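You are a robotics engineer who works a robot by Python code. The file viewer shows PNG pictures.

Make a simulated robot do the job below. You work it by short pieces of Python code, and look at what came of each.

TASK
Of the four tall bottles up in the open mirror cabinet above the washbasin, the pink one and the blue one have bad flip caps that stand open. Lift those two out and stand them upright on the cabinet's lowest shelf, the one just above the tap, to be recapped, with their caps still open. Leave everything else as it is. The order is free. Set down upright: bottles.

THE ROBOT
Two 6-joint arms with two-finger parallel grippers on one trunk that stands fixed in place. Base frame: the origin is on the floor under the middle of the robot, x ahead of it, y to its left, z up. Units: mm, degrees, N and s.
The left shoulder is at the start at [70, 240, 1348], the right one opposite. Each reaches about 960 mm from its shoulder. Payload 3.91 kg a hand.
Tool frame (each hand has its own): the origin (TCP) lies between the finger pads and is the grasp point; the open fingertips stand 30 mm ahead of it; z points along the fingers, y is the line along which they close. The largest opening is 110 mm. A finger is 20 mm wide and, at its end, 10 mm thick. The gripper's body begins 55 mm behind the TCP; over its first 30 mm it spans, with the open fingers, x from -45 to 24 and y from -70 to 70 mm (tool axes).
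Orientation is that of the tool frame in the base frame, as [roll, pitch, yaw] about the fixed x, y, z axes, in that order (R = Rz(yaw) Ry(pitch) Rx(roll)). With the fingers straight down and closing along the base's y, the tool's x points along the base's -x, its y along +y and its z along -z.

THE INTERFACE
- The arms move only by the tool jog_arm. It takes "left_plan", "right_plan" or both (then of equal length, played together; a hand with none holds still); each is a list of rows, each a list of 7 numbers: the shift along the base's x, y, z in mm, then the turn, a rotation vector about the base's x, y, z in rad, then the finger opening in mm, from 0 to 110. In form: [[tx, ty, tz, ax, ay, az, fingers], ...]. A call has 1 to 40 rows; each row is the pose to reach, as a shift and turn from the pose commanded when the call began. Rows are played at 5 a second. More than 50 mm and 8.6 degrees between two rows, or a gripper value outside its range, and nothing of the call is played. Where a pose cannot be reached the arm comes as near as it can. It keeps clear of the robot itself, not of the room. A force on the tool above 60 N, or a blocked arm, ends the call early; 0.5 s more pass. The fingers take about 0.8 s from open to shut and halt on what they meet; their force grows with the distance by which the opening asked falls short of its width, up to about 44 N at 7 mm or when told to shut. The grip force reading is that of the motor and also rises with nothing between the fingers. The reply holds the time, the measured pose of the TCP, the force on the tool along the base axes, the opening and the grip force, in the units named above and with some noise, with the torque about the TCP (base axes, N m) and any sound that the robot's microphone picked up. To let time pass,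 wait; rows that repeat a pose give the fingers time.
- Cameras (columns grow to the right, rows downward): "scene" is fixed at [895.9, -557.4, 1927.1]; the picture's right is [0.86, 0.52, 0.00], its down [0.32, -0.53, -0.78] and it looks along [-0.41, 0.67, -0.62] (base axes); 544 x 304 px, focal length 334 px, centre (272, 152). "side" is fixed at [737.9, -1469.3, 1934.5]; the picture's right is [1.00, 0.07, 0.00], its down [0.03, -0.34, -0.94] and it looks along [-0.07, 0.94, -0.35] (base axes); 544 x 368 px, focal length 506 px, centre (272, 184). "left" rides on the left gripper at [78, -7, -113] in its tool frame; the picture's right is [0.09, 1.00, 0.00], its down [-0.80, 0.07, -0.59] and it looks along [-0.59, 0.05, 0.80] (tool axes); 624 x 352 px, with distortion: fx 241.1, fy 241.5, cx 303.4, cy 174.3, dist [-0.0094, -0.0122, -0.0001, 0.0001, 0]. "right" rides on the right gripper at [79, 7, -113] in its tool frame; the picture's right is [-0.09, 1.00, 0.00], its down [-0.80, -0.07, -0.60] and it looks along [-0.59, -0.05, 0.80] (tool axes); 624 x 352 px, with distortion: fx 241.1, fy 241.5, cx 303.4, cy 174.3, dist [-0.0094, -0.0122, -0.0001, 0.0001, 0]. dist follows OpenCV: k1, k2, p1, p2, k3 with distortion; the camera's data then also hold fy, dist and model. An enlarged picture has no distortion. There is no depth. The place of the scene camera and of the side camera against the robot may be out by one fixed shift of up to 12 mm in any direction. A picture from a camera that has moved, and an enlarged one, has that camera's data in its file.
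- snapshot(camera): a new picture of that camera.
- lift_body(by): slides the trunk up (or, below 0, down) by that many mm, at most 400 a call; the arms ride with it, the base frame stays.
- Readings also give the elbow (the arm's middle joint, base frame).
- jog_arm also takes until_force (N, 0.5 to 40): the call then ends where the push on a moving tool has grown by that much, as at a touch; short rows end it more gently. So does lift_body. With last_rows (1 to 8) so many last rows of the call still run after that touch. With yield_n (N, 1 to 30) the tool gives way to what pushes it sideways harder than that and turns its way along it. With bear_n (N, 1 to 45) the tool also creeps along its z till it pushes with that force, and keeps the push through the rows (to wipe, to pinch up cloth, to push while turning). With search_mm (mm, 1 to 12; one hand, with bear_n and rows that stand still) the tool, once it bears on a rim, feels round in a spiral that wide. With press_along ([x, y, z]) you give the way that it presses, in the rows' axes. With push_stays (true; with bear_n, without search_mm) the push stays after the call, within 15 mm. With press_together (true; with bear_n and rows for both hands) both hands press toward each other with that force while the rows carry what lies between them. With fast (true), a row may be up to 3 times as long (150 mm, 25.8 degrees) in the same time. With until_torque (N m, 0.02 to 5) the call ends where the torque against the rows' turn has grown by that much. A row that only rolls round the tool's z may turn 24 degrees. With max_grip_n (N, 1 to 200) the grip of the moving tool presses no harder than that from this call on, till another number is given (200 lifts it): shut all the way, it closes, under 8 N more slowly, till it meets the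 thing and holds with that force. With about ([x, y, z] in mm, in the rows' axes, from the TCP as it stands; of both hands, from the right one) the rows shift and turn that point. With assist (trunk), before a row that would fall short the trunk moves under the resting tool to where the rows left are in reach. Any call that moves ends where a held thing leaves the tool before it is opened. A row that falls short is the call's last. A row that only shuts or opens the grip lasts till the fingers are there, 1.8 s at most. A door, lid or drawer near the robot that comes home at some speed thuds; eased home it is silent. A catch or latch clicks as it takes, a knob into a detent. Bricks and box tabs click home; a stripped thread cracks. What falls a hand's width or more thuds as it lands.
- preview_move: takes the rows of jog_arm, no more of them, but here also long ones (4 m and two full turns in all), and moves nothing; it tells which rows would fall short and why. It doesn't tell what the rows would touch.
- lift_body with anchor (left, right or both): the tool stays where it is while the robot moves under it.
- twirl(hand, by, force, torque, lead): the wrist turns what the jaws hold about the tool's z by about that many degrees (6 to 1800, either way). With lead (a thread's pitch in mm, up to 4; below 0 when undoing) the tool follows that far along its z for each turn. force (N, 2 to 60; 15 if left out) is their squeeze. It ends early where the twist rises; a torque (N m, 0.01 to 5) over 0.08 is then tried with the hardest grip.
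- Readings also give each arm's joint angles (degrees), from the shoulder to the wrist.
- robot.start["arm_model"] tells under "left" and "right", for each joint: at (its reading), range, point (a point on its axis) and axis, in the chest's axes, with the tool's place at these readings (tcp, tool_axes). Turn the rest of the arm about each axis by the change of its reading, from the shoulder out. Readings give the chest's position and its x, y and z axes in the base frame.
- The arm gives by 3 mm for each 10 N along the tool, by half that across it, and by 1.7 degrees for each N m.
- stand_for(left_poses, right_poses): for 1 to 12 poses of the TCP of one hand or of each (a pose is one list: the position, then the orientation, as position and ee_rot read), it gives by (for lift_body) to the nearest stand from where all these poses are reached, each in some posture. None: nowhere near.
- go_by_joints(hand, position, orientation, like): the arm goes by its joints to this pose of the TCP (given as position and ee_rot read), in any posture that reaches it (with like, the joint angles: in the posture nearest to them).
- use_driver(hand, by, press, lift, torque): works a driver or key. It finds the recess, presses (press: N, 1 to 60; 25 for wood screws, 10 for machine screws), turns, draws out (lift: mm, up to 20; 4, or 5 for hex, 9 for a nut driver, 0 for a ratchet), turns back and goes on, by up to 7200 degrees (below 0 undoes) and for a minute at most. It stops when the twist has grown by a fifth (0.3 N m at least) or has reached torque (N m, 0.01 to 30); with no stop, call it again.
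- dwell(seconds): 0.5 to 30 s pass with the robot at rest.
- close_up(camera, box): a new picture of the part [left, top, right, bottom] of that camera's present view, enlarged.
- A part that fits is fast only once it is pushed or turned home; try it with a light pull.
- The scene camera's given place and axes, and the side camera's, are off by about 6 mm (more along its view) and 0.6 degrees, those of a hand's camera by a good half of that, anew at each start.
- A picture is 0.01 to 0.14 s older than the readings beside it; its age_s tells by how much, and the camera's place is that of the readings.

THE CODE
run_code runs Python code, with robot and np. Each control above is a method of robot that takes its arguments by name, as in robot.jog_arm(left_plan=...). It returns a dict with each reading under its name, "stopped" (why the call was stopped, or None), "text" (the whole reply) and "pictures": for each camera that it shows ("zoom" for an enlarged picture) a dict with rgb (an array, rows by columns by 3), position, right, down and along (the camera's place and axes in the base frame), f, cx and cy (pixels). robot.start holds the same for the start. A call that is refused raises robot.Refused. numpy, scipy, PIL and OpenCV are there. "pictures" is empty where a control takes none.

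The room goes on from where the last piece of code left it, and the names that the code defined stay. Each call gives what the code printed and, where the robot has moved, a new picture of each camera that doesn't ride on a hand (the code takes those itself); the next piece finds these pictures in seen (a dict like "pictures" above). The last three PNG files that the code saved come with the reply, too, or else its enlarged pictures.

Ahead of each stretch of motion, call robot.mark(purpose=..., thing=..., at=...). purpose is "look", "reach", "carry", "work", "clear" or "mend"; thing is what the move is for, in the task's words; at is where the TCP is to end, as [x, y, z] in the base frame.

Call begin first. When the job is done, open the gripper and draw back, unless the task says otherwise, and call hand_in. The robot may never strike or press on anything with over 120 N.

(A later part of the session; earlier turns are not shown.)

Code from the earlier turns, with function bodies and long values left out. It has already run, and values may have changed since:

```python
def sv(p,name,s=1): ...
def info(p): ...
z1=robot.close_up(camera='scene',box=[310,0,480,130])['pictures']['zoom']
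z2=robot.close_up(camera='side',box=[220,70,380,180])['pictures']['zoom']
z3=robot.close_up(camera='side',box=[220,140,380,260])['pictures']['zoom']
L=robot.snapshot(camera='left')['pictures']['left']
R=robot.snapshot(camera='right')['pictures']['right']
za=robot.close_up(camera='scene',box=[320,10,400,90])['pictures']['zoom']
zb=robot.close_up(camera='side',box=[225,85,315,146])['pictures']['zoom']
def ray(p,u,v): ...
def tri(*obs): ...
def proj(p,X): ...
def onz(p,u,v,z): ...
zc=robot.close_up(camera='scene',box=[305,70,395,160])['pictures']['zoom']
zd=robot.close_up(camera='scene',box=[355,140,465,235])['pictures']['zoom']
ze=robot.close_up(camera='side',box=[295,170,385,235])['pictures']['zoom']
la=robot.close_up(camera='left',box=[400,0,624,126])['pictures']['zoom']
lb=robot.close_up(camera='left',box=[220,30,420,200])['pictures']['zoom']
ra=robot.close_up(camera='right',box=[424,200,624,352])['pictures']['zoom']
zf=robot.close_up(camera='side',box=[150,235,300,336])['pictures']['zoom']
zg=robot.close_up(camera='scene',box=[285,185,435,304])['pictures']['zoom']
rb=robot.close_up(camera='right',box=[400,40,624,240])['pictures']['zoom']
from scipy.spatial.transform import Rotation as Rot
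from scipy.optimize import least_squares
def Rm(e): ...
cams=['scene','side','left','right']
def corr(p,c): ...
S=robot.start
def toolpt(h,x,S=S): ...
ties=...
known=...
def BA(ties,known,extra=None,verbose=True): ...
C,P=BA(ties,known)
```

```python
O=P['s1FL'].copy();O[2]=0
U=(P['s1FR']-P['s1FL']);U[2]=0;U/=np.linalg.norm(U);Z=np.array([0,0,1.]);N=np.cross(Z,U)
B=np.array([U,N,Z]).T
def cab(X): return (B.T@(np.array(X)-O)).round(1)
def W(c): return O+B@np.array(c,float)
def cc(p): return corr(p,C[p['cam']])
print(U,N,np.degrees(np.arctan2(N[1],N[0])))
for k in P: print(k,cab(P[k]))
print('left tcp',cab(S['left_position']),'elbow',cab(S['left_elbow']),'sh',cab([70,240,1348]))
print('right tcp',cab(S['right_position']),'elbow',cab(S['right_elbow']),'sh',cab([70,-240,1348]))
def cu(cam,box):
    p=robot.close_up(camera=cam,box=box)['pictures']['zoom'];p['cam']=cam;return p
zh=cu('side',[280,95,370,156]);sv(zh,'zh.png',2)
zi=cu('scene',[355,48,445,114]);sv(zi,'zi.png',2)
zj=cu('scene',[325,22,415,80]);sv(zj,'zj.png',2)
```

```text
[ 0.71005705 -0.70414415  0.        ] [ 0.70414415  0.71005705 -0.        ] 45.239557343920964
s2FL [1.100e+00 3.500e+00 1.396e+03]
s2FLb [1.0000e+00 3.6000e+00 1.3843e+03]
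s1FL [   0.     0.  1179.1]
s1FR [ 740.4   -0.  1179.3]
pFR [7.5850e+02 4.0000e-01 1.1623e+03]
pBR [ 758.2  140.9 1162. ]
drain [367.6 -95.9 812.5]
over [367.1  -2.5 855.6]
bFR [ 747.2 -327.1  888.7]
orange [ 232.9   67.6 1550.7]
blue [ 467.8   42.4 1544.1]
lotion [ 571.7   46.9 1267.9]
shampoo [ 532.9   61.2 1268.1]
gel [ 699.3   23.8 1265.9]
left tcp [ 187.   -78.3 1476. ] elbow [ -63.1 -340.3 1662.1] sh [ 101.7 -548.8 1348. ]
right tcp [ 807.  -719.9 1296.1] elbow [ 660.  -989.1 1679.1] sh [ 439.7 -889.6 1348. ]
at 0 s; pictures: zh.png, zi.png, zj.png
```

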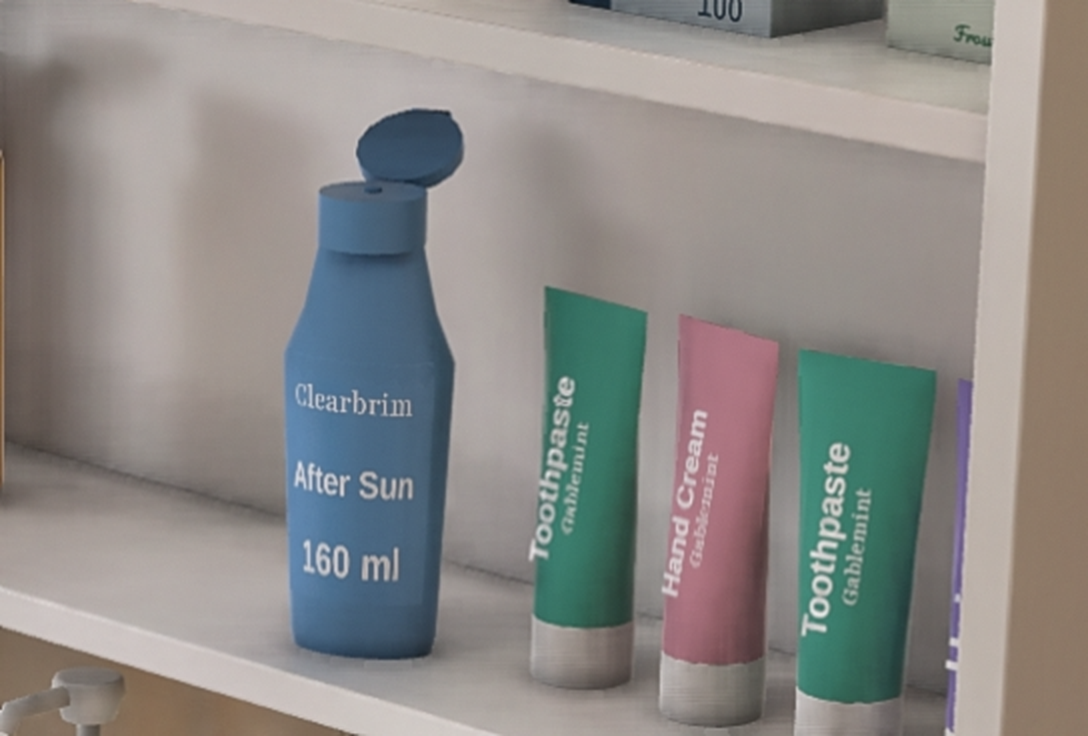

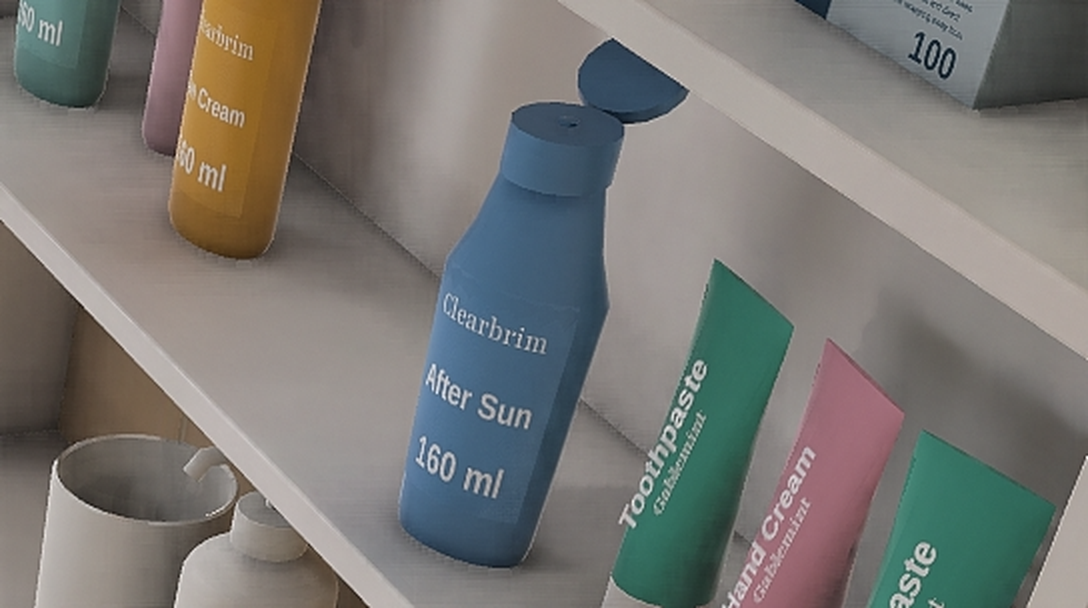

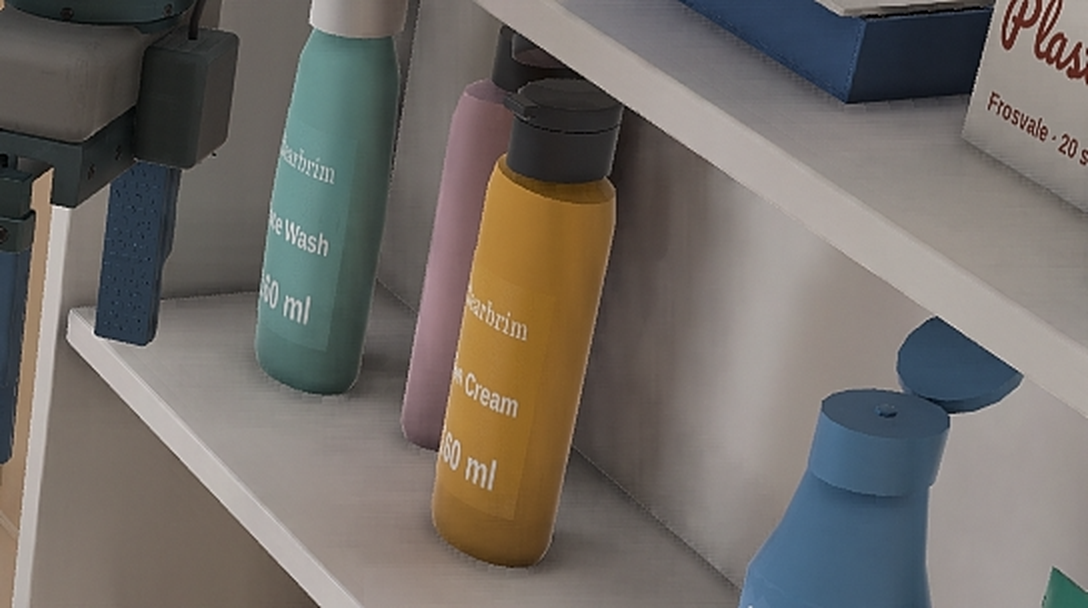

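```python
np.set_printoptions(suppress=True,linewidth=160)
def fz(p,pts,z,s=2): return np.array([cab(onz(cc(p),u/s,v/s,z))[:2] for u,v in pts])
def fn(p,pts,n,s=2):
    out=[]
    for u,v in pts:
        o,d=ray(cc(p),u/s,v/s);t=(n-(o-O)@N)/(d@N);out.append(cab(o+t*d))
    return np.array(out)
def t2(*obs,s=2):
    X,e=tri(*[(cc(p),u/s,v/s) for p,u,v in obs]);return cab(X),e
print('shelf3 front top/bot',fn(zh,[(985,118),(985,162),(400,3),(400,40)],3.5))
print('shelf2 front top/bot',fn(zh,[(0,587),(0,624),(300,684),(300,723)],3.5))
print('back edge',fz(zh,[(10,447),(280,520)],1396))
print('blue foot side',fz(zh,[(294,643),(320,654),(360,659),(400,659),(432,652)],1396).tolist())
print('blue foot scene',fz(zi,[(401,524),(420,545),(460,561),(500,567),(526,560)],1396).tolist())
print('blue shoulder L',t2((zh,285,355),(zi,445,268)),'R',t2((zh,455,362),(zi,609,305)))
print('blue cap L',t2((zh,319,190),(zi,512,116)),'R',t2((zh,427,193),(zi,624,128)))
print('blue lid centre',t2((zh,408,148),(zi,632,72)), 'lid top',fn(zh,[(440,110)],75))
print('orange foot',fz(zb,[(537,605),(560,619),(600,626),(640,625),(663,612)],1396).tolist(),fz(zj,[(434,525),(460,552),(500,565),(530,566),(549,548)],1396).tolist())
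print('pink foot',fz(zb,[(455,552),(470,564),(500,568),(530,568)],1396).tolist(),fz(zj,[(402,430),(412,443),(436,449)],1396).tolist())
print('green foot',fz(zb,[(264,525),(285,541),(320,547),(360,547),(381,535)],1396).tolist(),fz(zj,[(256,355),(280,381),(310,392),(340,393),(357,380)],1396).tolist())
print('green foot left cam',fz(L,[(697,255),(710,228),(735,213),(760,209),(785,215)],1396,1.5).tolist())
print('pink cap left bottom',t2((zb,481,200),(zj,492,78)),'shoulder',t2((zb,455,212),(zj,465,88)))
print('cup foot',fz(zc,[(504,345),(530,372),(570,381)],1179.2).tolist(),fz(lb,[(627,420),(660,378),(710,364),(760,381)],1179.2).tolist())
print('disp foot',fz(zc,[(588,420),(610,446),(650,455),(690,445)],1179.2).tolist())
print('shampoo foot',fz(ze,[(325,388),(345,401),(375,402)],1179.2).tolist(),'lotion',fz(ze,[(378,432),(415,447),(456,436)],1179.2).tolist())
print('tube1 foot',fz(zh,[(531,672),(580,690),(631,676)],1396).tolist(),t2((zh,546,286),(zi,716,260)),t2((zh,647,312),(zi,794,326)))
```

```text
shelf3 front top/bot [[ 736.7    3.5 1610.7]
 [ 737.6    3.5 1598.8]
 [ 514.8    3.5 1612.8]
 [ 515.2    3.5 1601.9]]
shelf2 front top/bot [[ 338.3    3.5 1397.5]
 [ 338.4    3.5 1384.9]
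 [ 478.9    3.5 1395. ]
 [ 479.2    3.5 1382.4]]
back edge [[195.3 136.6]
 [333.1 137.2]]
blue foot side [[446.6, 32.6], [461.1, 29.9], [473.6, 35.3], [482.0, 44.8], [483.0, 58.2]]
blue foot scene [[452.9, 28.6], [467.1, 28.0], [479.7, 35.7], [486.2, 46.7], [484.2, 57.6]]
blue shoulder L (array([ 453.2,   20.6, 1492.1]), [1.2, 1.2]) R (array([ 489.1,   58.5, 1491.1]), [0.0, 0.0])
blue cap L (array([ 459. ,   27.8, 1544.4]), [0.7, 0.7]) R (array([ 474.1,   58.6, 1542.5]), [0.7, 0.7])
blue lid centre (array([ 454. ,   70.8, 1551.6]), [0.2, 0.2]) lid top [[ 463.6   75.  1564.4]]
orange foot [[203.5, 64.7], [223.7, 57.9], [240.2, 62.0], [248.3, 73.3], [240.1, 91.3]] [[214.7, 57.7], [236.9, 56.9], [249.5, 65.8], [252.7, 75.5], [241.1, 88.6]]
pink foot [[125.4, 92.7], [142.7, 85.2], [154.4, 89.5], [161.5, 97.7]] [[136.5, 82.1], [148.2, 80.7], [155.1, 86.9]]
green foot [[47.1, 66.5], [71.5, 57.0], [87.1, 60.8], [96.7, 71.7], [87.7, 89.1]] [[58.1, 57.9], [83.6, 56.6], [96.0, 63.5], [99.5, 74.2], [89.5, 85.7]]
green foot left cam [[102.6, 67.5], [89.4, 51.9], [74.1, 50.9], [61.4, 57.7], [50.3, 72.1]]
pink cap left bottom (array([ 147.8,   87.4, 1528. ]), [0.1, 0.1]) shoulder (array([ 141.2,   81.3, 1523.3]), [0.5, 0.5])
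cup foot [[205.1, 32.8], [236.2, 36.0], [250.7, 55.1]] [[242.5, 36.0], [218.7, 29.2], [198.0, 37.9], [185.5, 58.7]]
disp foot [[290.6, 48.0], [317.5, 49.0], [330.9, 67.2], [327.3, 93.9]]
shampoo foot [[520.0, 56.6], [532.8, 53.2], [540.2, 60.3]] lotion [[559.4, 41.4], [576.7, 41.1], [579.3, 58.7]]
tube1 foot [[519.6, 65.1], [543.6, 61.8], [543.5, 85.3]] (array([ 515.7,   70.4, 1517.6]), [0.4, 0.4]) (array([ 560.3,   67.4, 1517.6]), [0.1, 0.1])
at 0 s; pictures: none, as the robot has not moved
```

```python
AM=S['arm_model']['left']
q0=np.array(AM['at']);pts=np.array(AM['point']);axs=np.array(AM['axis']);rng=np.array(AM['range'])
chest=np.array(S['chest position']);CA=np.array(S['chest axes']).T
def fk(q,dz=0):
    Rr=np.eye(3);t=np.zeros(3);J=[]
    for i in range(7):
        J.append(Rr@pts[i]+t)
        if i==2: continue
        Ri=Rot.from_rotvec(axs[i]/np.linalg.norm(axs[i])*np.radians(q[i]-q0[i])).as_matrix()
        t=t+Rr@(pts[i]-Ri@pts[i]);Rr=Rr@Ri
    c=chest+[0,0,dz]
    return c+CA@(Rr@np.array(AM['tcp'])+t),CA@Rr@np.array(AM['tool_axes']).T,np.array([c+CA@j for j in J])
print(fk(q0)[0],fk(q0)[2])
idx=[0,1,3,4,5,6]
def ik(pos,Rt,qs,dz=0):
    def f(x):
        q=np.zeros(7);q[idx]=x;p,Rr,_=fk(q,dz)
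        return np.r_[p-pos,200*Rot.from_matrix(Rr@Rt.T).as_rotvec()]
    s=least_squares(f,np.clip(np.array(qs)[idx],rng[idx,0]+.01,rng[idx,1]-.01),bounds=(rng[idx,0],rng[idx,1]))
    q=np.zeros(7);q[idx]=s.x;return q,np.linalg.norm(s.fun)
def Rtool(yaw,pitch=0,up=True):
    a=np.radians(yaw);b=np.radians(pitch)
    z=np.array([np.cos(a)*np.cos(b),np.sin(a)*np.cos(b),-np.sin(b)])
    x=Z-z*(Z@z);x/=np.linalg.norm(x)
    if not up:x=-x
    return np.array([x,np.cross(z,x),z]).T
rs=np.random.RandomState(0)
def allik(pos,Rt,dz=0,n=25):
    out=[]
    for _ in range(n):
        q,e=ik(pos,Rt,rs.uniform(rng[:,0],rng[:,1]),dz)
        if e<0.5 and not any(np.abs(q-o).max()<2 for o in out): out.append(q)
    return out
YN=45.24
keys={'pinkpre':([150,-70,1471],YN),'pink':([150,88,1471],YN),'pinkprelow':([100,-70,1265],YN),'pinklow':([100,50,1254],YN),'bluepre':([370,-60,1471],0),'blue':([462,38,1471],0),'blueprelow':([425,-70,1265],YN),'bluelow':([425,50,1254],YN)}
for up in (True,False):
    print('camera up' if up else 'camera down')
    for k,(c,y) in keys.items():
        for q in allik(W(c),Rtool(y,0,up)): print('  ',k,q.round(0),'elbow',cab(fk(q)[2][3]))
```

```text
[ 459.17405  513.13915 1476.08811] [[  70.00189  164.80027 1347.40929]
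 [  70.00189  239.00027 1347.38703]
 [  72.50034  317.82862 1441.85856]
 [  98.16192  501.69456 1661.5505 ]
 [ 213.88754  514.09822 1673.50381]
 [ 458.57305  513.29615 1666.09018]
 [ 458.75755  513.27965 1611.08955]]
camera up
   pink [  7. 105.   0. 112.  17. -66. -91.] elbow [-171.6 -264.6 1458.2]
   pink [   7.  105.    0.  112. -163.   66.   89.] elbow [-171.6 -264.6 1458.2]
   pink [  32.   75.    0.  112.   10.  -75. -126.] elbow [-122.9 -216.5 1264.9]
   bluepre [  46.   45.    0.  124.   32.  -73. -156.] elbow [  55.4 -188.2 1158.3]
   bluepre [ -6. 135.   0. 124.  -7. -39. -39.] elbow [ -65.7 -308.1 1633.7]
   bluepre [  46.   45.    0.  124. -148.   73.   24.] elbow [  55.3 -188.2 1158.3]
   blue [  55.   27.    0.  101. -156.   65.    6.] elbow [ 190.8 -198.8 1153.3]
   blueprelow [ 26.  -5.   0. 117. 125.  63.  27.] elbow [ 267.4 -432.5  990.2]
   blueprelow [  26.   -5.    0.  117.  -55.  -63. -153.] elbow [ 267.6 -432.6  990.2]
   bluelow [  34.   10.    0.   99.  -47.  -60. -142.] elbow [ 224.  -330.  1022.5]
   bluelow [ 34.  10.   0.  99. 133.  60.  38.] elbow [ 223.9 -329.9 1022.6]
camera down
   pink [  7. 105.   0. 112.  17. -66.  89.] elbow [-171.6 -264.6 1458.1]
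   pink [ 32.  75.   0. 112.  10. -75.  54.] elbow [-123.  -216.5 1265. ]
   pink [   7.  105.    0.  112. -163.   66.  -91.] elbow [-171.6 -264.7 1458.1]
   bluepre [ 46.  45.   0. 124.  32. -73.  24.] elbow [  55.5 -188.2 1158.4]
   bluepre [ -6. 135.   0. 124.  -7. -39. 141.] elbow [ -65.8 -308.2 1633.6]
   bluepre [  46.   45.    0.  124. -148.   73. -156.] elbow [  55.3 -188.1 1158.5]
   blue [ 55.  27.   0. 101.  24. -65.   6.] elbow [ 190.9 -198.7 1153.4]
   blueprelow [ 26.  -5.   0. 117. -55. -63.  27.] elbow [ 267.6 -432.5  990.3]
   blueprelow [  26.   -5.    0.  117.  125.   63. -153.] elbow [ 267.4 -432.4  990.3]
   bluelow [  34.   10.    0.   99.  133.   60. -142.] elbow [ 223.9 -329.8 1022.6]
   bluelow [ 34.  10.   0.  99. -47. -60.  38.] elbow [ 224.  -329.9 1022.6]
at 0 s; pictures: none, as the robot has not moved
```

```python
keys={'pinkpre':([150,-80,1471],YN),'pink':([150,88,1471],YN),'pinkout':([150,-55,1480],YN),'pinkprelow':([105,-55,1265],YN),'pinklow':([105,50,1254],YN),'pinkback':([105,-60,1260],YN),'bluepre':([370,-60,1471],0),'blue':([462,38,1471],0),'blueprelow':([425,-60,1265],YN),'bluelow':([425,50,1254],YN)}
for pitch in (0,12):
  for dz in (-150,-250,-300,-350,-400):
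    print('pitch',pitch,'dz',dz)
    for k,(c,y) in keys.items():
        q,e=ik(W(c),Rtool(y,pitch),[10,130,0,115,10,-50,-50],dz)
        print('   %-11s'%k,q.round(0),'err %.1f'%e,'elbow',cab(fk(q,dz)[2][3]))
```

```text
ow [ -73.2 -409.1 1440.8]
   blue        [-10. 147.   0.  85. -81. -19.  48.] err 89.3 elbow [   1.6 -334.9 1432.5]
   blueprelow  [ -9. 147.   0. 124.  13. -58. -43.] err 119.6 elbow [  -2.8 -339.3 1433.9]
   bluelow     [-19. 147.   0. 108.  13. -51. -41.] err 101.0 elbow [  39.  -297.9 1415.4]
pitch 0 dz -300
   pinkpre     [  25.  147.    0.  105.   66.  -52. -103.] err 17.4 elbow [-144.4 -479.8 1367.9]
   pink        [   3.  145.    0.   80.   68.  -41. -108.] err 0.0 elbow [ -61.8 -380.5 1383.5]
   pinkout     [  22.  147.    0.  101.   67.  -50. -105.] err 15.0 elbow [-131.5 -467.  1374.4]
   pinkprelow  [  45.   90.    0.  127.   30.  -94. -124.] err 9.8 elbow [-176.2 -248.4 1061.5]
   pinklow     [  35.   90.    0.  113.   25.  -76. -123.] err 2.4 elbow [-174.7 -246.9 1058.9]
   pinkback    [  45.   90.    0.  129.   30.  -95. -124.] err 11.9 elbow [-176.2 -248.4 1061.4]
   bluepre     [   8.  147.    0.   95. -102.   -5.   69.] err 53.8 elbow [ -76.1 -412.  1390.5]
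   blue        [ -9. 147.   0.  80. -93. -21.  61.] err 108.8 elbow [  -2.9 -339.5 1383.9]
   blueprelow  [ -4. 147.   0. 121.  15. -52. -46.] err 127.2 elbow [ -21.9 -358.3 1388.7]
   bluelow     [-15. 147.   0. 105.  14. -46. -44.] err 108.5 elbow [  23.  -313.8 1373.9]
pitch 0 dz -350
   pinkpre     [  25.  147.    0.  100.   69.  -46. -109.] err 38.5 elbow [-146.2 -481.5 1316.9]
   pink        [   2.  147.    0.   72.   77.  -36. -117.] err 11.3 elbow [ -49.1 -385.2 1341.7]
   pinkout     [  22.  147.    0.   95.   70.  -44. -111.] err 36.7 elbow [-133.1 -468.6 1323.7]
   pinkprelow  [  37.  112.    0.  123.   42.  -78. -110.] err 0.0 elbow [-218.7 -332.1 1132.1]
   pinklow     [  23.  113.    0.  109.   36.  -64. -107.] err 0.0 elbow [-194.9 -312.5 1152.2]
   pinkback    [  38.  110.    0.  124.   41.  -80. -111.] err 0.0 elbow [-218.8 -325.3 1120.2]
   bluepre     [  8. 147.   0.  90.  54.  10. -87.] err 75.4 elbow [ -76.7 -412.6 1340.4]
   blue        [  -8.  147.    0.   76. -102.  -23.   70.] err 130.3 elbow [  -5.8 -342.3 1334.8]
   blueprelow  [ -1. 147.   0. 118.  16. -47. -49.] err 136.7 elbow [ -38.2 -374.4 1341. ]
   bluelow     [-12. 147.   0. 103.  15. -42. -47.] err 118.0 elbow [   8.9 -327.7 1329.9]
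pitch 0 dz -400
   pinkpre     [  25.  147.    0.   94.   72.  -40. -115.] err 61.0 elbow [-145.5 -480.8 1267.3]
   pink        [   2.  147.    0.   66.   83.  -31. -125.] err 35.1 elbow [ -48.4 -384.5 1291.7]
   pinkout     [  22.  147.    0.   90.   73.  -38. -117.] err 59.6 elbow [-132.3 -467.7 1274.1]
   pinkprelow  [  32.  126.    0.  117.   51.  -68. -105.] err 0.0 elbow [-208.5 -392.2 1164.4]
   pinklow     [  19.  124.    0.  103.   44.  -57. -104.] err 0.0 elbow [-177.6 -347.4 1169.3]
   pinkback    [  32.  125.    0.  118.   50.  -69. -105.] err 0.0 elbow [-211.5 -389.8 1158.3]
   bluepre     [  8. 147.   0.  84.  50.  15. -82.] err 98.9 elbow [ -75.3 -411.2 1290.6]
   blue        [  -8.  147.    0.   71.   73.   26. -103.] err 153.9 elbow [  -7.2 -343.6 1285.2]
   blueprelow  [  3. 147.   0. 114.  16. -42. -51.] err 148.1 elbow [ -51.4 -387.6 1291.8]
   bluelow     [ -9. 147.   0. 100.  15. -37. -48.] err 129.4 elbow [  -3.  -339.5 1284. ]
pitch 12 dz -150
   pinkpre     [ 25. 138.   0. 119.  67. -66. -98.] err 0.0 elbow [-168.9 -431.7 1482. ]
   pink        [   6.  134.    0.   95.   62.  -50. -103.] err 0.0 elbow [-110.6 -345.6 1482.9]
   pinkout     [  22.  138.    0.  115.   66.  -63. -100.] err 0.0 elbow [-160.7 -420.7 1485. ]
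   pinkprelow  [  26.   90.    0.  133.   29. -104. -108.] err 47.5 elbow [-173.5 -245.7 1205.9]
   pinklow     [  19.   90.    0.  116.   25.  -84. -110.] err 35.8 elbow [-172.8 -245.  1203.6]
   pinkback    [  25.   90.    0.  134.   29. -105. -107.] err 48.7 elbow [-173.4 -245.6 1205.7]
   bluepre     [   5.  147.    0.  107.   69.   -7. -100.] err 14.7 elbow [ -63.5 -399.5 1541.6]
   blue        [-12. 147.   0.  90. -86. -11.  53.] err 68.5 elbow [  11.1 -325.6 1529.1]
   blueprelow  [-15. 147.   0. 125.  20. -54. -38.] err 112.3 elbow [  23.5 -313.2 1523.6]
   bluelow     [-25. 147.   0. 109.  20. -47. -39.] err 94.2 elbow [  61.1 -275.9 1500.6]
pitch 12 dz -250
   pinkpre     [  24.  147.    0.  106.   80.  -56. -110.] err 12.3 elbow [-142.  -477.4 1419.2]
   pink        [   3.  144.    0.   81.   82.  -45. -118.] err 0.0 elbow [ -64.9 -375.9 1429.6]
   pinkout     [  21.  147.    0.  102.   81.  -54. -112.] err 9.9 elbow [-129.  -464.5 1425.6]
   pinkprelow  [  43.   90.    0.  127.   39. -101. -122.] err 14.2 elbow [-175.9 -248.1 1111. ]
   pinklow     [  34.   90.    0.  113.   34.  -82. -124.] err 5.6 elbow [-174.5 -246.7 1108.5]
   pinkback    [  43.   90.    0.  128.   39. -102. -121.] err 16.3 elbow [-175.9 -248.  1110.9]
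   bluepre     [  8. 147.   0.  97. -11.   9. -21.] err 49.6 elbow [ -75.3 -411.2 1440.6]
   blue        [  -9.  147.    0.   82. -118.  -17.   86.] err 102.9 elbow [  -2.1 -338.7 1433.7]
   blueprelow  [ -5. 147.   0. 121.  27. -45. -48.] err 124.9 elbow [ -18.6 -355.  1438. ]
   bluelow     [-16. 147.   0. 106.  26. -39. -48.] err 106.3 elbow [  26.6 -310.2 1422.1]
pitch 12 dz -300
   pinkpre     [  25.  147.    0.  101.   84.  -52. -117.] err 33.6 elbow [-145.3 -480.7 1367.4]
   pink        [   1.  147.    0.   73.   92.  -44. -127.] err 6.2 elbow [ -46.5 -382.7 1391.6]
   pinkout     [  22.  147.    0.   96.   85.  -50. -119.] err 31.7 elbow [-132.2 -467.7 1374.1]
   pinkprelow  [  38.  107.    0.  124.   50.  -86. -114.] err 0.0 elbow [-215.3 -313.  1155.3]
   pinklow     [  23.  110.    0.  109.   47.  -69. -112.] err 0.0 elbow [-195.6 -304.  1186.8]
   pinkback    [  40.  105.    0.  125.   49.  -88. -115.] err 0.0 elbow [-213.  -303.4 1139.5]
   bluepre     [  9. 147.   0.  92.   6.  14. -37.] err 70.0 elbow [ -77.2 -413.1 1390.4]
   blue        [  -8.  147.    0.   78. -124.  -20.   93.] err 123.0 elbow [  -5.9 -342.4 1384.8]
   blueprelow  [ -1. 147.   0. 119.  30. -40. -53.] err 134.0 elbow [ -35.8 -372.1 1390.8]
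   bluelow     [-12. 147.   0. 103.  29. -35. -53.] err 115.4 elbow [  11.7 -324.9 1378.8]
pitch 12 dz -350
   pinkpre     [  25.  147.    0.   95.   88.  -47. -124.] err 56.2 elbow [-146.3 -481.6 1316.8]
   pink        [   2.  147.    0.   67.   98.  -40. -136.] err 29.9 elbow [ -47.8 -384.  1341.7]
   pinkout     [  22.  147.    0.   91.   89.  -45. -126.] err 54.8 elbow [-133.  -468.5 1323.7]
   pinkprelow  [  32.  124.    0.  118.   61.  -73. -109.] err 0.0 elbow [-211.2 -379.8 1200.8]
   pinklow     [  19.  122.    0.  104.   56.  -61. -111.] err 0.0 elbow [-180.1 -340.  1209.1]
   pinkback    [  33.  123.    0.  119.   60.  -74. -109.] err 0.0 elbow [-213.9 -376.9 1193.9]
   bluepre     [  9. 147.   0.  86.  16.  18. -47.] err 92.2 elbow [ -77.1 -413.  1340.4]
   blue        [ -8. 147.   0.  74.  54.  24. -83.] err 145.0 elbow [  -8.2 -344.6 1335.5]
   blueprelow  [  2. 147.   0. 115.  32. -35. -57.] err 145.0 elbow [ -50.2 -386.3 1341.7]
   bluelow     [ -9. 147.   0. 101.  31. -31. -57.] err 126.3 elbow [  -1.1 -337.6 1333.4]
pitch 12 dz -400
   pinkpre     [  25.  147.    0.   90.   92.  -42. -131.] err 80.0 elbow [-145.1 -480.5 1267.5]
   pink        [   1.  147.    0.   62.  106.  -36. -145.] err 54.9 elbow [ -46.6 -382.7 1291.6]
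   pinkout     [  22.  147.    0.   85.   94.  -40. -133.] err 79.0 elbow [-131.7 -467.2 1274.3]
   pinkprelow  [  29.  134.    0.  111.   70.  -65. -111.] err 0.0 elbow [-190.3 -422.7 1205.7]
   pinklow     [  17.  130.    0.   97.   65.  -56. -113.] err 0.0 elbow [-157.7 -367.5 1207.6]
   pinkback    [  29.  133.    0.  112.   69.  -66. -111.] err 0.0 elbow [-193.9 -422.  1201.2]
   bluepre     [  8. 147.   0.  81.  23.  22. -53.] err 116.2 elbow [ -75.4 -411.3 1290.6]
   blue        [ -7. 147.   0.  69.  53.  28. -81.] err 168.7 elbow [  -9.1 -345.5 1285.7]
   blueprelow  [  5. 147.   0. 112.  34. -31. -61.] err 157.7 elbow [ -61.7 -397.8 1291.7]
   bluelow     [ -7. 147.   0.  97.  33. -26. -61.] err 139.1 elbow [ -11.7 -348.2 1286.4]
at 0 s; pictures: none, as the robot has not moved
```

```python
zk=cu('side',[175,55,285,135]);sv(zk,'zk.png',2)
zl=cu('side',[120,180,260,305]);sv(zl,'zl.png',2)
zm=cu('side',[190,0,400,140]);sv(zm,'zm.png',2)
for pitch in (10,20):
  for dz in (0,-50):
    print('pitch',pitch,'dz',dz)
    for k,(c,y) in {'pinkpre':([150,-100,1480],YN),'pink':([150,88,1471],YN),'pinkout':([150,-55,1483],YN),'bluepre':([370,-60,1471],0),'blue':([462,38,1471],0),'prelow':([390,-60,1265],YN),'low':([390,45,1254],YN),'low2':([470,45,1254],YN)}.items():
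        q,e=ik(W(c),Rtool(y,pitch,False),[40,40,0,115,10,-70,30],dz)
        print('   %-11s'%k,q.round(0),'err %.1f'%e,'elbow',cab(fk(q,dz)[2][3]))
```

```text
pitch 10 dz 0
   pinkpre     [  41.   84.    0.  138.   32. -107.   62.] err 0.0 elbow [-153.  -228.8 1326.3]
   pink        [ 42.  68.   0. 109.  17. -85.  41.] err 0.0 elbow [ -81.3 -196.9 1245.2]
   pinkout     [ 35.  88.   0. 132.  31. -97.  64.] err 0.0 elbow [-168.9 -241.5 1347.7]
   bluepre     [ 52.  42.   0. 122.  36. -87.  20.] err 0.0 elbow [  89.7 -177.1 1175.3]
   blue        [ 60.  26.   0.  99.  25. -78.   4.] err 0.0 elbow [ 209.  -191.  1178.3]
   prelow      [ 29.   3.   0. 120. -43. -79.  23.] err 0.0 elbow [ 241.5 -383.1  998.9]
   low         [ 34.  15.   0. 105. -34. -74.  33.] err 0.0 elbow [ 197.3 -306.6 1030.4]
   low2        [ 40.   4.   0.  95. -45. -69.  33.] err 0.0 elbow [ 278.2 -331.4 1047.4]
pitch 10 dz -50
   pinkpre     [  56.   69.    0.  134.   25. -115.   42.] err 9.3 elbow [ -71.1 -183.3 1232.2]
   pink        [ 55.  60.   0. 106.  13. -90.  29.] err 0.0 elbow [ -20.  -171.5 1194.3]
   pinkout     [  58.   63.    0.  127.   18. -113.   34.] err 0.0 elbow [ -34.4 -171.5 1214.3]
   bluepre     [ 61.  38.   0. 118.  35. -94.  17.] err 0.0 elbow [ 134.8 -164.3 1159.4]
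   blue        [ 67.  24.   0.  95.  24. -82.   2.] err 0.0 elbow [ 232.1 -182.1 1168.2]
   prelow      [ 36.   3.   0. 121. -42. -84.  18.] err 0.0 elbow [ 268.9 -355.6  976.2]
   low         [ 40.  15.   0. 106. -32. -78.  28.] err 0.0 elbow [ 216.9 -285.2 1004.9]
   low2        [ 45.   4.   0.  95. -43. -72.  29.] err 0.0 elbow [ 295.4 -313.8 1022.3]
pitch 20 dz 0
   pinkpre     [  49.   77.    0.  135.   39. -115.   55.] err 7.6 elbow [-120.7 -207.9 1302.2]
   pink        [ 51.  62.   0. 106.  19. -96.  32.] err 0.0 elbow [ -36.4 -178.4 1240.1]
   pinkout     [  51.   69.    0.  128.   29. -115.   45.] err 0.5 elbow [ -77.2 -188.5 1270.8]
   bluepre     [  58.   38.    0.  118.   38. -101.   17.] err 0.0 elbow [ 128.  -169.3 1194.7]
   blue        [ 65.  24.   0.  95.  24. -89.   2.] err 0.0 elbow [ 229.3 -185.8 1205.6]
   prelow      [ 34.   4.   0. 120. -38. -92.  20.] err 0.0 elbow [ 253.8 -357.1 1017.9]
   low         [ 38.  16.   0. 104. -27. -84.  29.] err 0.0 elbow [ 207.8 -288.1 1048.9]
   low2        [ 44.   5.   0.  94. -38. -79.  29.] err 0.0 elbow [ 287.2 -314.4 1066.2]
pitch 20 dz -50
   pinkpre     [  57.   74.    0.  131.   39. -115.   47.] err 25.4 elbow [ -99.9 -195.  1253.5]
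   pink        [  62.   55.    0.  102.   13. -101.   22.] err 0.0 elbow [  21.6 -157.6 1205.8]
   pinkout     [  60.   66.    0.  124.   28. -115.   36.] err 16.8 elbow [ -49.3 -174.3 1228.7]
   bluepre     [  67.   34.    0.  114.   36. -107.   13.] err 0.0 elbow [ 168.9 -160.6 1184.1]
   blue        [ 72.  23.   0.  91.  23. -93.   0.] err 0.0 elbow [ 250.2 -179.7 1197.9]
   prelow      [ 40.   4.   0. 119. -38. -97.  16.] err 0.0 elbow [ 280.5 -330.9  999.1]
   low         [ 44.  16.   0. 104. -27. -89.  25.] err 0.0 elbow [ 227.9 -268.  1026.3]
   low2        [ 49.   5.   0.  94. -37. -83.  26.] err 0.0 elbow [ 304.2 -297.4 1043.9]
at 0 s; pictures: zk.png, zl.png, zm.png
```

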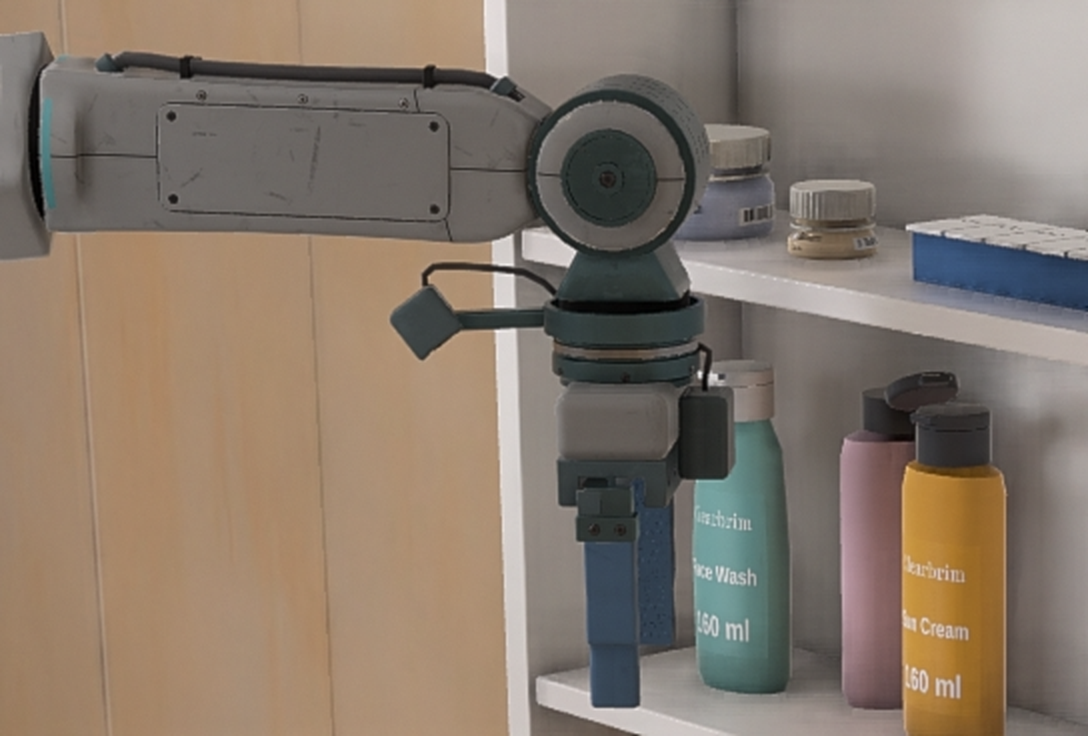

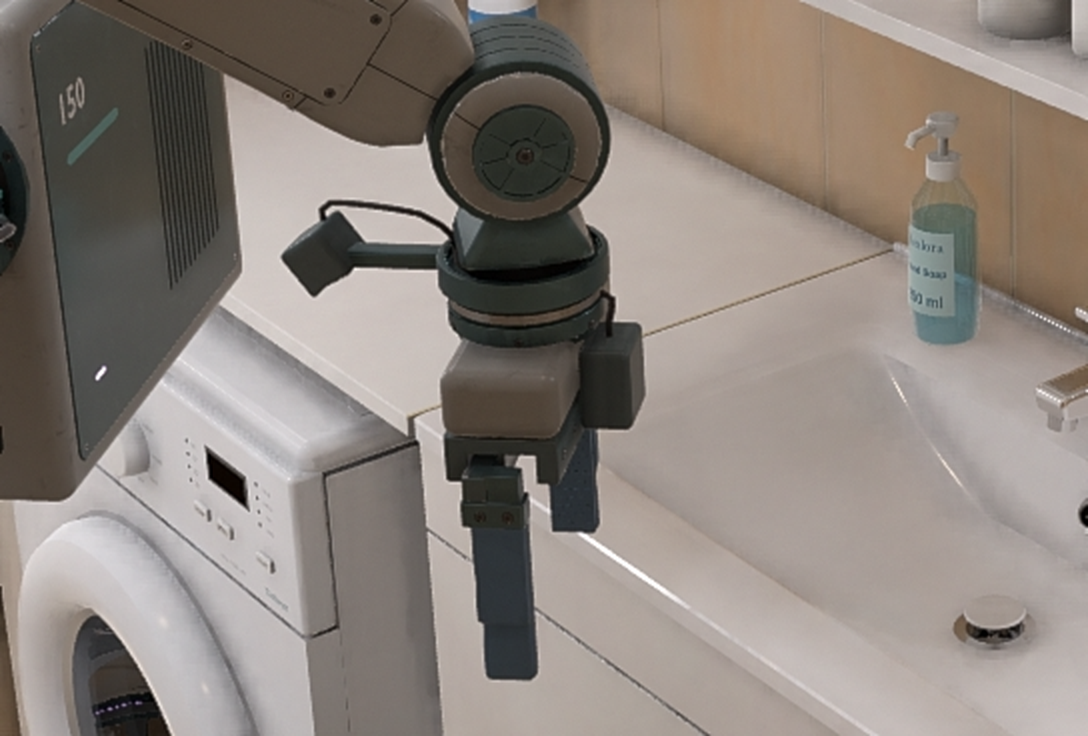

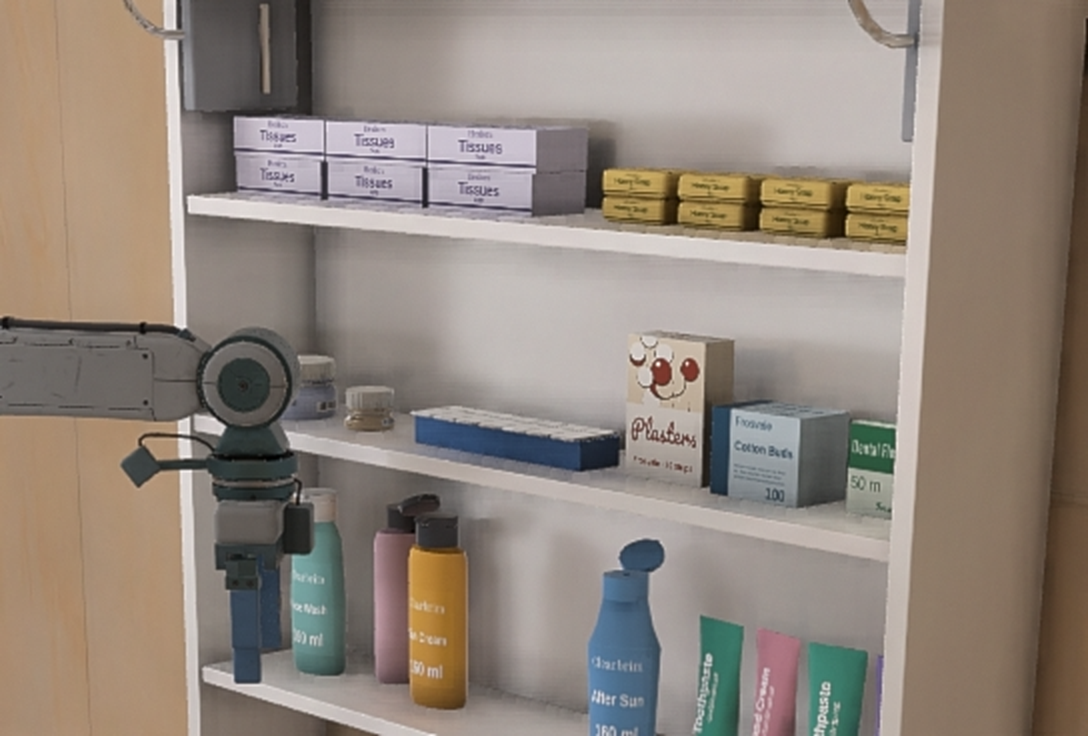

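```python
import itertools
def box(x,y,z,n=3): return np.array(list(itertools.product(np.linspace(*x,n),np.linspace(*y,n),np.linspace(*z,n))))
def handpts(w):
    h=w/2
    return {'fing':np.vstack([box((-10,10),(h,h+10),(5,30)),box((-10,10),(-h-10,-h),(5,30)),box((-11,11),(h,h+15),(-55,5)),box((-11,11),(-h-15,-h),(-55,5))]),
     'body':np.vstack([box((-24,24),(-70,70),(-100,-55)),box((-45,-24),(-25,25),(-100,-60))]),
     'cam':box((68,100),(-25,12),(-140,-106)),
     'wrist':box((-36,36),(-36,36),(-226,-100))}
def simj(qa,qb,w=110,dz=0,n=11):
    H=handpts(w)
    for t in np.linspace(0,1,n):
        q=qa+(qb-qa)*t;p,Rr,J=fk(q,dz)
        print('%.1f'%t,'tcp',cab(p),'dir',(B.T@Rr[:,2]).round(2),{k:round(float(((p+v@Rr.T-O)@N).max())) for k,v in H.items()},'elb',cab(J[3]))
for c,y in (([150,-100,1480],YN),([360,-70,1480],0),([330,-100,1490],0)):
    q,e=ik(W(c),Rtool(y,10,False),[40,40,0,115,10,-70,30]);print(c,q.round(0),e);simj(q0,q)
```

```text
[150, -100, 1480] [  41.   84.    0.  138.   32. -107.   62.] 2.7936663337900045e-13
0.0 tcp [ 185.7  -80.8 1476.1] dir [ 0.  0. -1.] {'fing': -23, 'body': -14, 'cam': -120, 'wrist': -30} elb [ -62.6 -343.2 1661.6]
0.1 tcp [ 149.5  -78.8 1454.8] dir [-0.07  0.06 -1.  ] {'fing': -23, 'body': -17, 'cam': -127, 'wrist': -34} elb [ -99.  -337.5 1635.4]
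0.2 tcp [ 122.7  -75.6 1435.5] dir [-0.13  0.14 -0.98] {'fing': -22, 'body': -21, 'cam': -134, 'wrist': -39} elb [-130.4 -330.8 1605.2]
0.3 tcp [ 105.3  -71.2 1419.5] dir [-0.17  0.24 -0.96] {'fing': -19, 'body': -25, 'cam': -142, 'wrist': -46} elb [-156.1 -322.8 1571.6]
0.4 tcp [  97.   -66.2 1408.2] dir [-0.19  0.36 -0.91] {'fing': -15, 'body': -31, 'cam': -151, 'wrist': -55} elb [-175.6 -313.3 1535.7]
0.5 tcp [  97.   -61.6 1403. ] dir [-0.19  0.48 -0.85] {'fing': -12, 'body': -40, 'cam': -160, 'wrist': -67} elb [-188.5 -302.4 1498.3]
0.6 tcp [ 103.6  -59.  1404.9] dir [-0.17  0.62 -0.77] {'fing': -12, 'body': -53, 'cam': -169, 'wrist': -83} elb [-194.7 -289.9 1460.6]
0.7 tcp [ 115.   -60.  1414.2] dir [-0.13  0.74 -0.66] {'fing': -17, 'body': -71, 'cam': -179, 'wrist': -104} elb [-194.1 -276.  1423.6]
0.8 tcp [ 128.4  -66.4 1430.8] dir [-0.08  0.85 -0.52] {'fing': -28, 'body': -92, 'cam': -190, 'wrist': -129} elb [-186.7 -261.  1388.2]
0.9 tcp [ 141.   -79.5 1453.5] dir [-0.03  0.93 -0.35] {'fing': -45, 'body': -119, 'cam': -202, 'wrist': -159} elb [-172.9 -245.1 1355.5]
1.0 tcp [ 150. -100. 1480.] dir [-0.    0.98 -0.17] {'fing': -69, 'body': -150, 'cam': -216, 'wrist': -192} elb [-153.  -228.8 1326.3]
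[360, -70, 1480] [ 53.  44.   0. 123.  38. -88.  22.] 8.375074881475636e-13
0.0 tcp [ 185.7  -80.8 1476.1] dir [ 0.  0. -1.] {'fing': -23, 'body': -14, 'cam': -120, 'wrist': -30} elb [ -62.6 -343.2 1661.6]
0.1 tcp [ 148.   -65.6 1448.1] dir [ 0.04  0.05 -1.  ] {'fing': -8, 'body': -2, 'cam': -110, 'wrist': -20} elb [-116.  -327.1 1614.4]
0.2 tcp [ 127.4  -51.8 1417.1] dir [ 0.08  0.11 -0.99] {'fing': 7, 'body': 9, 'cam': -101, 'wrist': -12} elb [-155.9 -309.9 1558.1]
0.3 tcp [ 124.2  -39.  1387.6] dir [ 0.14  0.18 -0.97] {'fing': 21, 'body': 18, 'cam': -94, 'wrist': -7} elb [-180.1 -291.3 1495.8]
0.4 tcp [ 137.2  -27.7 1364. ] dir [ 0.22  0.27 -0.94] {'fing': 35, 'body': 25, 'cam': -88, 'wrist': -5} elb [-187.4 -271.1 1431.2]
0.5 tcp [ 164.1  -18.9 1350.2] dir [ 0.3   0.36 -0.88] {'fing': 46, 'body': 28, 'cam': -85, 'wrist': -7} elb [-177.5 -250.  1368.2]
0.6 tcp [ 201.4  -14.3 1349.1] dir [ 0.4   0.45 -0.8 ] {'fing': 53, 'body': 25, 'cam': -85, 'wrist': -14} elb [-151.1 -228.8 1310.4]
0.7 tcp [ 244.5  -15.7 1362.3] dir [ 0.49  0.53 -0.69] {'fing': 53, 'body': 17, 'cam': -90, 'wrist': -28} elb [-109.6 -208.8 1260.9]
0.8 tcp [ 288.6  -24.7 1389.9] dir [ 0.58  0.6  -0.54] {'fing': 44, 'body': 1, 'cam': -101, 'wrist': -48} elb [ -55.2 -191.7 1222.4]
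0.9 tcp [ 328.6  -42.6 1430.2] dir [ 0.66  0.66 -0.37] {'fing': 26, 'body': -23, 'cam': -119, 'wrist': -75} elb [   9.1 -179.2 1196.8]
1.0 tcp [ 360.  -70. 1480.] dir [ 0.7   0.69 -0.17] {'fing': -2, 'body': -56, 'cam': -143, 'wrist': -109} elb [  80.2 -173.2 1185. ]
[330, -100, 1490] [ 53.  51.   0. 128.  44. -89.  29.] 2.421869230632367e-13
0.0 tcp [ 185.7  -80.8 1476.1] dir [ 0.  0. -1.] {'fing': -23, 'body': -14, 'cam': -120, 'wrist': -30} elb [ -62.6 -343.2 1661.6]
0.1 tcp [ 150.7  -70.7 1450. ] dir [ 0.03  0.05 -1.  ] {'fing': -13, 'body': -7, 'cam': -115, 'wrist': -24} elb [-113.7 -329.9 1618.6]
0.2 tcp [ 131.4  -61.6 1422.1] dir [ 0.07  0.1  -0.99] {'fing': -3, 'body': -1, 'cam': -111, 'wrist': -21} elb [-152.8 -315.2 1567.5]
0.3 tcp [ 127.8  -53.1 1396.1] dir [ 0.12  0.18 -0.98] {'fing': 6, 'body': 4, 'cam': -108, 'wrist': -21} elb [-178.4 -298.6 1510.8]
0.4 tcp [ 138.6  -45.8 1375.9] dir [ 0.19  0.26 -0.95] {'fing': 16, 'body': 6, 'cam': -107, 'wrist': -23} elb [-189.2 -280.1 1451.7]
0.5 tcp [ 161.8  -40.5 1364.8] dir [ 0.27  0.35 -0.89] {'fing': 24, 'body': 6, 'cam': -108, 'wrist': -29} elb [-184.8 -259.9 1393.4]
0.6 tcp [ 194.1  -38.9 1365.3] dir [ 0.37  0.45 -0.82] {'fing': 28, 'body': 0, 'cam': -112, 'wrist': -39} elb [-165.7 -238.8 1338.9]
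0.7 tcp [ 231.5  -42.5 1378.8] dir [ 0.47  0.53 -0.7 ] {'fing': 25, 'body': -11, 'cam': -119, 'wrist': -54} elb [-132.7 -217.7 1291.2]
0.8 tcp [ 269.7  -53.2 1405.3] dir [ 0.57  0.61 -0.56] {'fing': 15, 'body': -28, 'cam': -131, 'wrist': -76} elb [ -87.6 -198.2 1252.7]
0.9 tcp [ 303.9  -72.2 1443.4] dir [ 0.65  0.66 -0.38] {'fing': -4, 'body': -53, 'cam': -149, 'wrist': -105} elb [ -32.4 -181.6 1225.1]
1.0 tcp [ 330. -100. 1490.] dir [ 0.7   0.69 -0.17] {'fing': -32, 'body': -86, 'cam': -173, 'wrist': -139} elb [  30.1 -169.7 1209.5]
at 0 s; pictures: none, as the robot has not moved
```

```python
from scipy.spatial.transform import Slerp
from scipy.interpolate import PchipInterpolator
state=dict(S); cmd={'p':np.array(S['left_position']),'R':Rm(S['left_ee_rot']),'w':110.}
def ease(n,a=0.3):
    t=(np.arange(200)+.5)/200;v=np.minimum(1,np.minimum(t,1-t)/a);s=np.r_[0,np.cumsum(v)];s/=s[-1]
    return np.interp(np.arange(1,n+1)/n,np.linspace(0,1,201),s)
def path(wps,n,start=None,a=0.3):
    st=start or cmd
    Ps=np.array([st['p']]+[W(w[0]) for w in wps]);Rs=Rot.from_matrix([st['R']]+[w[1] for w in wps]);Ws=[st['w']]+[w[2] for w in wps]
    d=[max(np.linalg.norm(Ps[i+1]-Ps[i]),250*(Rs[i+1]*Rs[i].inv()).magnitude(),1e-3) for i in range(len(wps))]
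    s=np.r_[0,np.cumsum(d)];s/=s[-1];t=np.clip(ease(n,a),0,1)
    Pc=(Ps-O)@B
    return [(W(c),r,float(w)) for c,r,w in zip(PchipInterpolator(s,Pc)(t),Slerp(s,Rs)(t).as_matrix(),np.interp(t,s,Ws))]
def rows(pa): return [[*map(float,p-cmd['p']),*map(float,Rot.from_matrix(r@cmd['R'].T).as_rotvec()),w] for p,r,w in pa]
def simp(pa,q,dz=0,every=1):
    for i,(p,r,w) in enumerate(pa):
        q,e=ik(p,r,q,dz)
        if i%every==0 or i==len(pa)-1:
            print(i,'tcp',cab(p),q.round(0),'e%.1f'%e,{k:round(float(((p+v@r.T-O)@N).max())) for k,v in handpts(w).items()},'elb',cab(fk(q,dz)[2][3]).round(0))
    return q
pa=path([([185,-100,1478],Slerp([0,1],Rot.from_matrix([cmd['R'],Rtool(45,12,False)]))(0.35).as_matrix(),80),([150,-110,1478],Rtool(45,12,False),52)],18)
qa=simp(pa,q0)
print(robot.preview_move(left_plan=rows(pa))['text'])
for c,y,p_ in (([155,-50,1473],48,12),([155,-30,1473],48,12)):
    qb,e=ik(W(c),Rtool(y,p_,False),[40,40,0,115,10,-70,30]);print(qb.round(1),e);simj(qa,qb,52,n=6)
```

```text
0 tcp [ 187.   -78.9 1476.1] [ -2. 140.   0.  90. 140. -88.   0.] e0.0 {'fing': -22, 'body': -13, 'cam': -119, 'wrist': -29} elb [ -62. -343. 1662.]
1 tcp [ 187.   -80.6 1476.2] [ -0. 140.   0.  92. 139. -86.   2.] e0.0 {'fing': -25, 'body': -17, 'cam': -125, 'wrist': -34} elb [ -68. -346. 1661.]
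2 tcp [ 186.9  -83.5 1476.5] [  2. 139.   0.  94. 137. -84.   5.] e0.0 {'fing': -29, 'body': -23, 'cam': -134, 'wrist': -41} elb [ -78. -352. 1659.]
3 tcp [ 186.7  -87.4 1476.9] [  4. 138.   0.  97. 134. -81.   9.] e0.0 {'fing': -36, 'body': -32, 'cam': -146, 'wrist': -52} elb [ -91. -359. 1655.]
4 tcp [ 186.4  -92.  1477.4] [  8. 137.   0. 101. 130. -77.  15.] e0.0 {'fing': -42, 'body': -44, 'cam': -161, 'wrist': -67} elb [-108. -367. 1649.]
5 tcp [ 185.8  -96.6 1477.8] [ 11. 136.   0. 105. 124. -74.  22.] e0.0 {'fing': -49, 'body': -58, 'cam': -177, 'wrist': -83} elb [-126. -374. 1640.]
6 tcp [ 185.1  -99.8 1478. ] [ 15. 134.   0. 110. 117. -71.  30.] e0.0 {'fing': -54, 'body': -71, 'cam': -191, 'wrist': -99} elb [-142. -379. 1630.]
7 tcp [ 183.9 -101.8 1478. ] [ 18. 133.   0. 114. 109. -69.  39.] e0.0 {'fing': -57, 'body': -83, 'cam': -202, 'wrist': -113} elb [-156. -380. 1618.]
8 tcp [ 181.7 -103.7 1478. ] [ 20. 130.   0. 118. 101. -68.  47.] e0.0 {'fing': -60, 'body': -95, 'cam': -211, 'wrist': -128} elb [-169. -380. 1604.]
9 tcp [ 178.5 -105.4 1478. ] [ 23. 128.   0. 122.  92. -69.  55.] e0.0 {'fing': -63, 'body': -106, 'cam': -219, 'wrist': -142} elb [-181. -375. 1587.]
10 tcp [ 174.5 -106.9 1478. ] [ 25. 125.   0. 126.  83. -72.  63.] e0.0 {'fing': -67, 'body': -118, 'cam': -225, 'wrist': -155} elb [-192. -368. 1569.]
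11 tcp [ 169.8 -108.1 1478. ] [ 27. 121.   0. 130.  74. -75.  70.] e0.0 {'fing': -70, 'body': -129, 'cam': -229, 'wrist': -167} elb [-200. -356. 1547.]
12 tcp [ 164.5 -109.  1478. ] [ 28. 117.   0. 133.  65. -80.  75.] e0.0 {'fing': -73, 'body': -139, 'cam': -231, 'wrist': -179} elb [-205. -340. 1521.]
13 tcp [ 159.6 -109.6 1478. ] [ 30. 113.   0. 135.  58. -86.  78.] e0.0 {'fing': -75, 'body': -147, 'cam': -231, 'wrist': -187} elb [-207. -324. 1495.]
14 tcp [ 155.5 -109.9 1478. ] [ 31. 109.   0. 137.  52. -90.  79.] e0.0 {'fing': -76, 'body': -152, 'cam': -230, 'wrist': -193} elb [-206. -308. 1470.]
15 tcp [ 152.5 -110.  1478. ] [ 31. 105.   0. 138.  47. -94.  79.] e0.0 {'fing': -78, 'body': -156, 'cam': -229, 'wrist': -197} elb [-204. -296. 1449.]
16 tcp [ 150.6 -110.  1478. ] [ 32. 102.   0. 139.  44. -96.  79.] e0.0 {'fing': -78, 'body': -158, 'cam': -228, 'wrist': -199} elb [-201. -286. 1433.]
17 tcp [ 150. -110. 1478.] [ 32. 101.   0. 139.  43. -97.  78.] e0.0 {'fing': -78, 'body': -159, 'cam': -228, 'wrist': -200} elb [-200. -283. 1427.]
every row is in reach
[  43.5   70.9    0.   130.8   20.4 -109.    48.9] 2.017635728482774e-12
0.0 tcp [ 150. -110. 1478.] dir [ 0.    0.98 -0.21] {'fing': -78, 'body': -159, 'cam': -228, 'wrist': -200} elb [-199.6 -283.2 1427. ]
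0.2 tcp [ 147.9  -96.5 1481.5] dir [-0.    0.98 -0.19] {'fing': -65, 'body': -146, 'cam': -213, 'wrist': -188} elb [-188.8 -263.4 1390.3]
0.4 tcp [ 146.7  -83.6 1482.6] dir [-0.01  0.98 -0.18] {'fing': -52, 'body': -133, 'cam': -200, 'wrist': -175} elb [-172.6 -244.9 1355. ]
0.6 tcp [ 147.1  -71.4 1481.4] dir [-0.02  0.98 -0.18] {'fing': -39, 'body': -119, 'cam': -187, 'wrist': -162} elb [-151.2 -227.8 1321.8]
0.8 tcp [ 149.7  -60.1 1478.1] dir [-0.04  0.98 -0.19] {'fing': -27, 'body': -107, 'cam': -176, 'wrist': -150} elb [-125.  -212.4 1291.2]
1.0 tcp [ 155.  -50. 1473.] dir [-0.05  0.98 -0.21] {'fing': -17, 'body': -95, 'cam': -166, 'wrist': -138} elb [ -94.4 -199.2 1263.6]
[  42.7   70.7    0.   127.8   19.6 -105.8   48.1] 2.2883864607922927e-13
0.0 tcp [ 150. -110. 1478.] dir [ 0.    0.98 -0.21] {'fing': -78, 'body': -159, 'cam': -228, 'wrist': -200} elb [-199.6 -283.2 1427. ]
0.2 tcp [ 148.2  -92.8 1482.6] dir [ 0.    0.98 -0.19] {'fing': -61, 'body': -142, 'cam': -210, 'wrist': -184} elb [-188.7 -263.2 1390.1]
0.4 tcp [ 147.   -76.  1484.3] dir [-0.01  0.98 -0.18] {'fing': -44, 'body': -125, 'cam': -192, 'wrist': -168} elb [-172.3 -244.6 1354.5]
0.6 tcp [ 147.3  -59.7 1483.2] dir [-0.02  0.98 -0.18] {'fing': -28, 'body': -108, 'cam': -176, 'wrist': -151} elb [-150.9 -227.6 1320.9]
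0.8 tcp [ 149.7  -44.3 1479.3] dir [-0.03  0.98 -0.19] {'fing': -12, 'body': -91, 'cam': -160, 'wrist': -134} elb [-124.8 -212.5 1289.7]
1.0 tcp [ 155.  -30. 1473.] dir [-0.05  0.98 -0.21] {'fing': 3, 'body': -75, 'cam': -146, 'wrist': -118} elb [ -94.3 -199.7 1261.4]
at 0 s; pictures: scene, side
```

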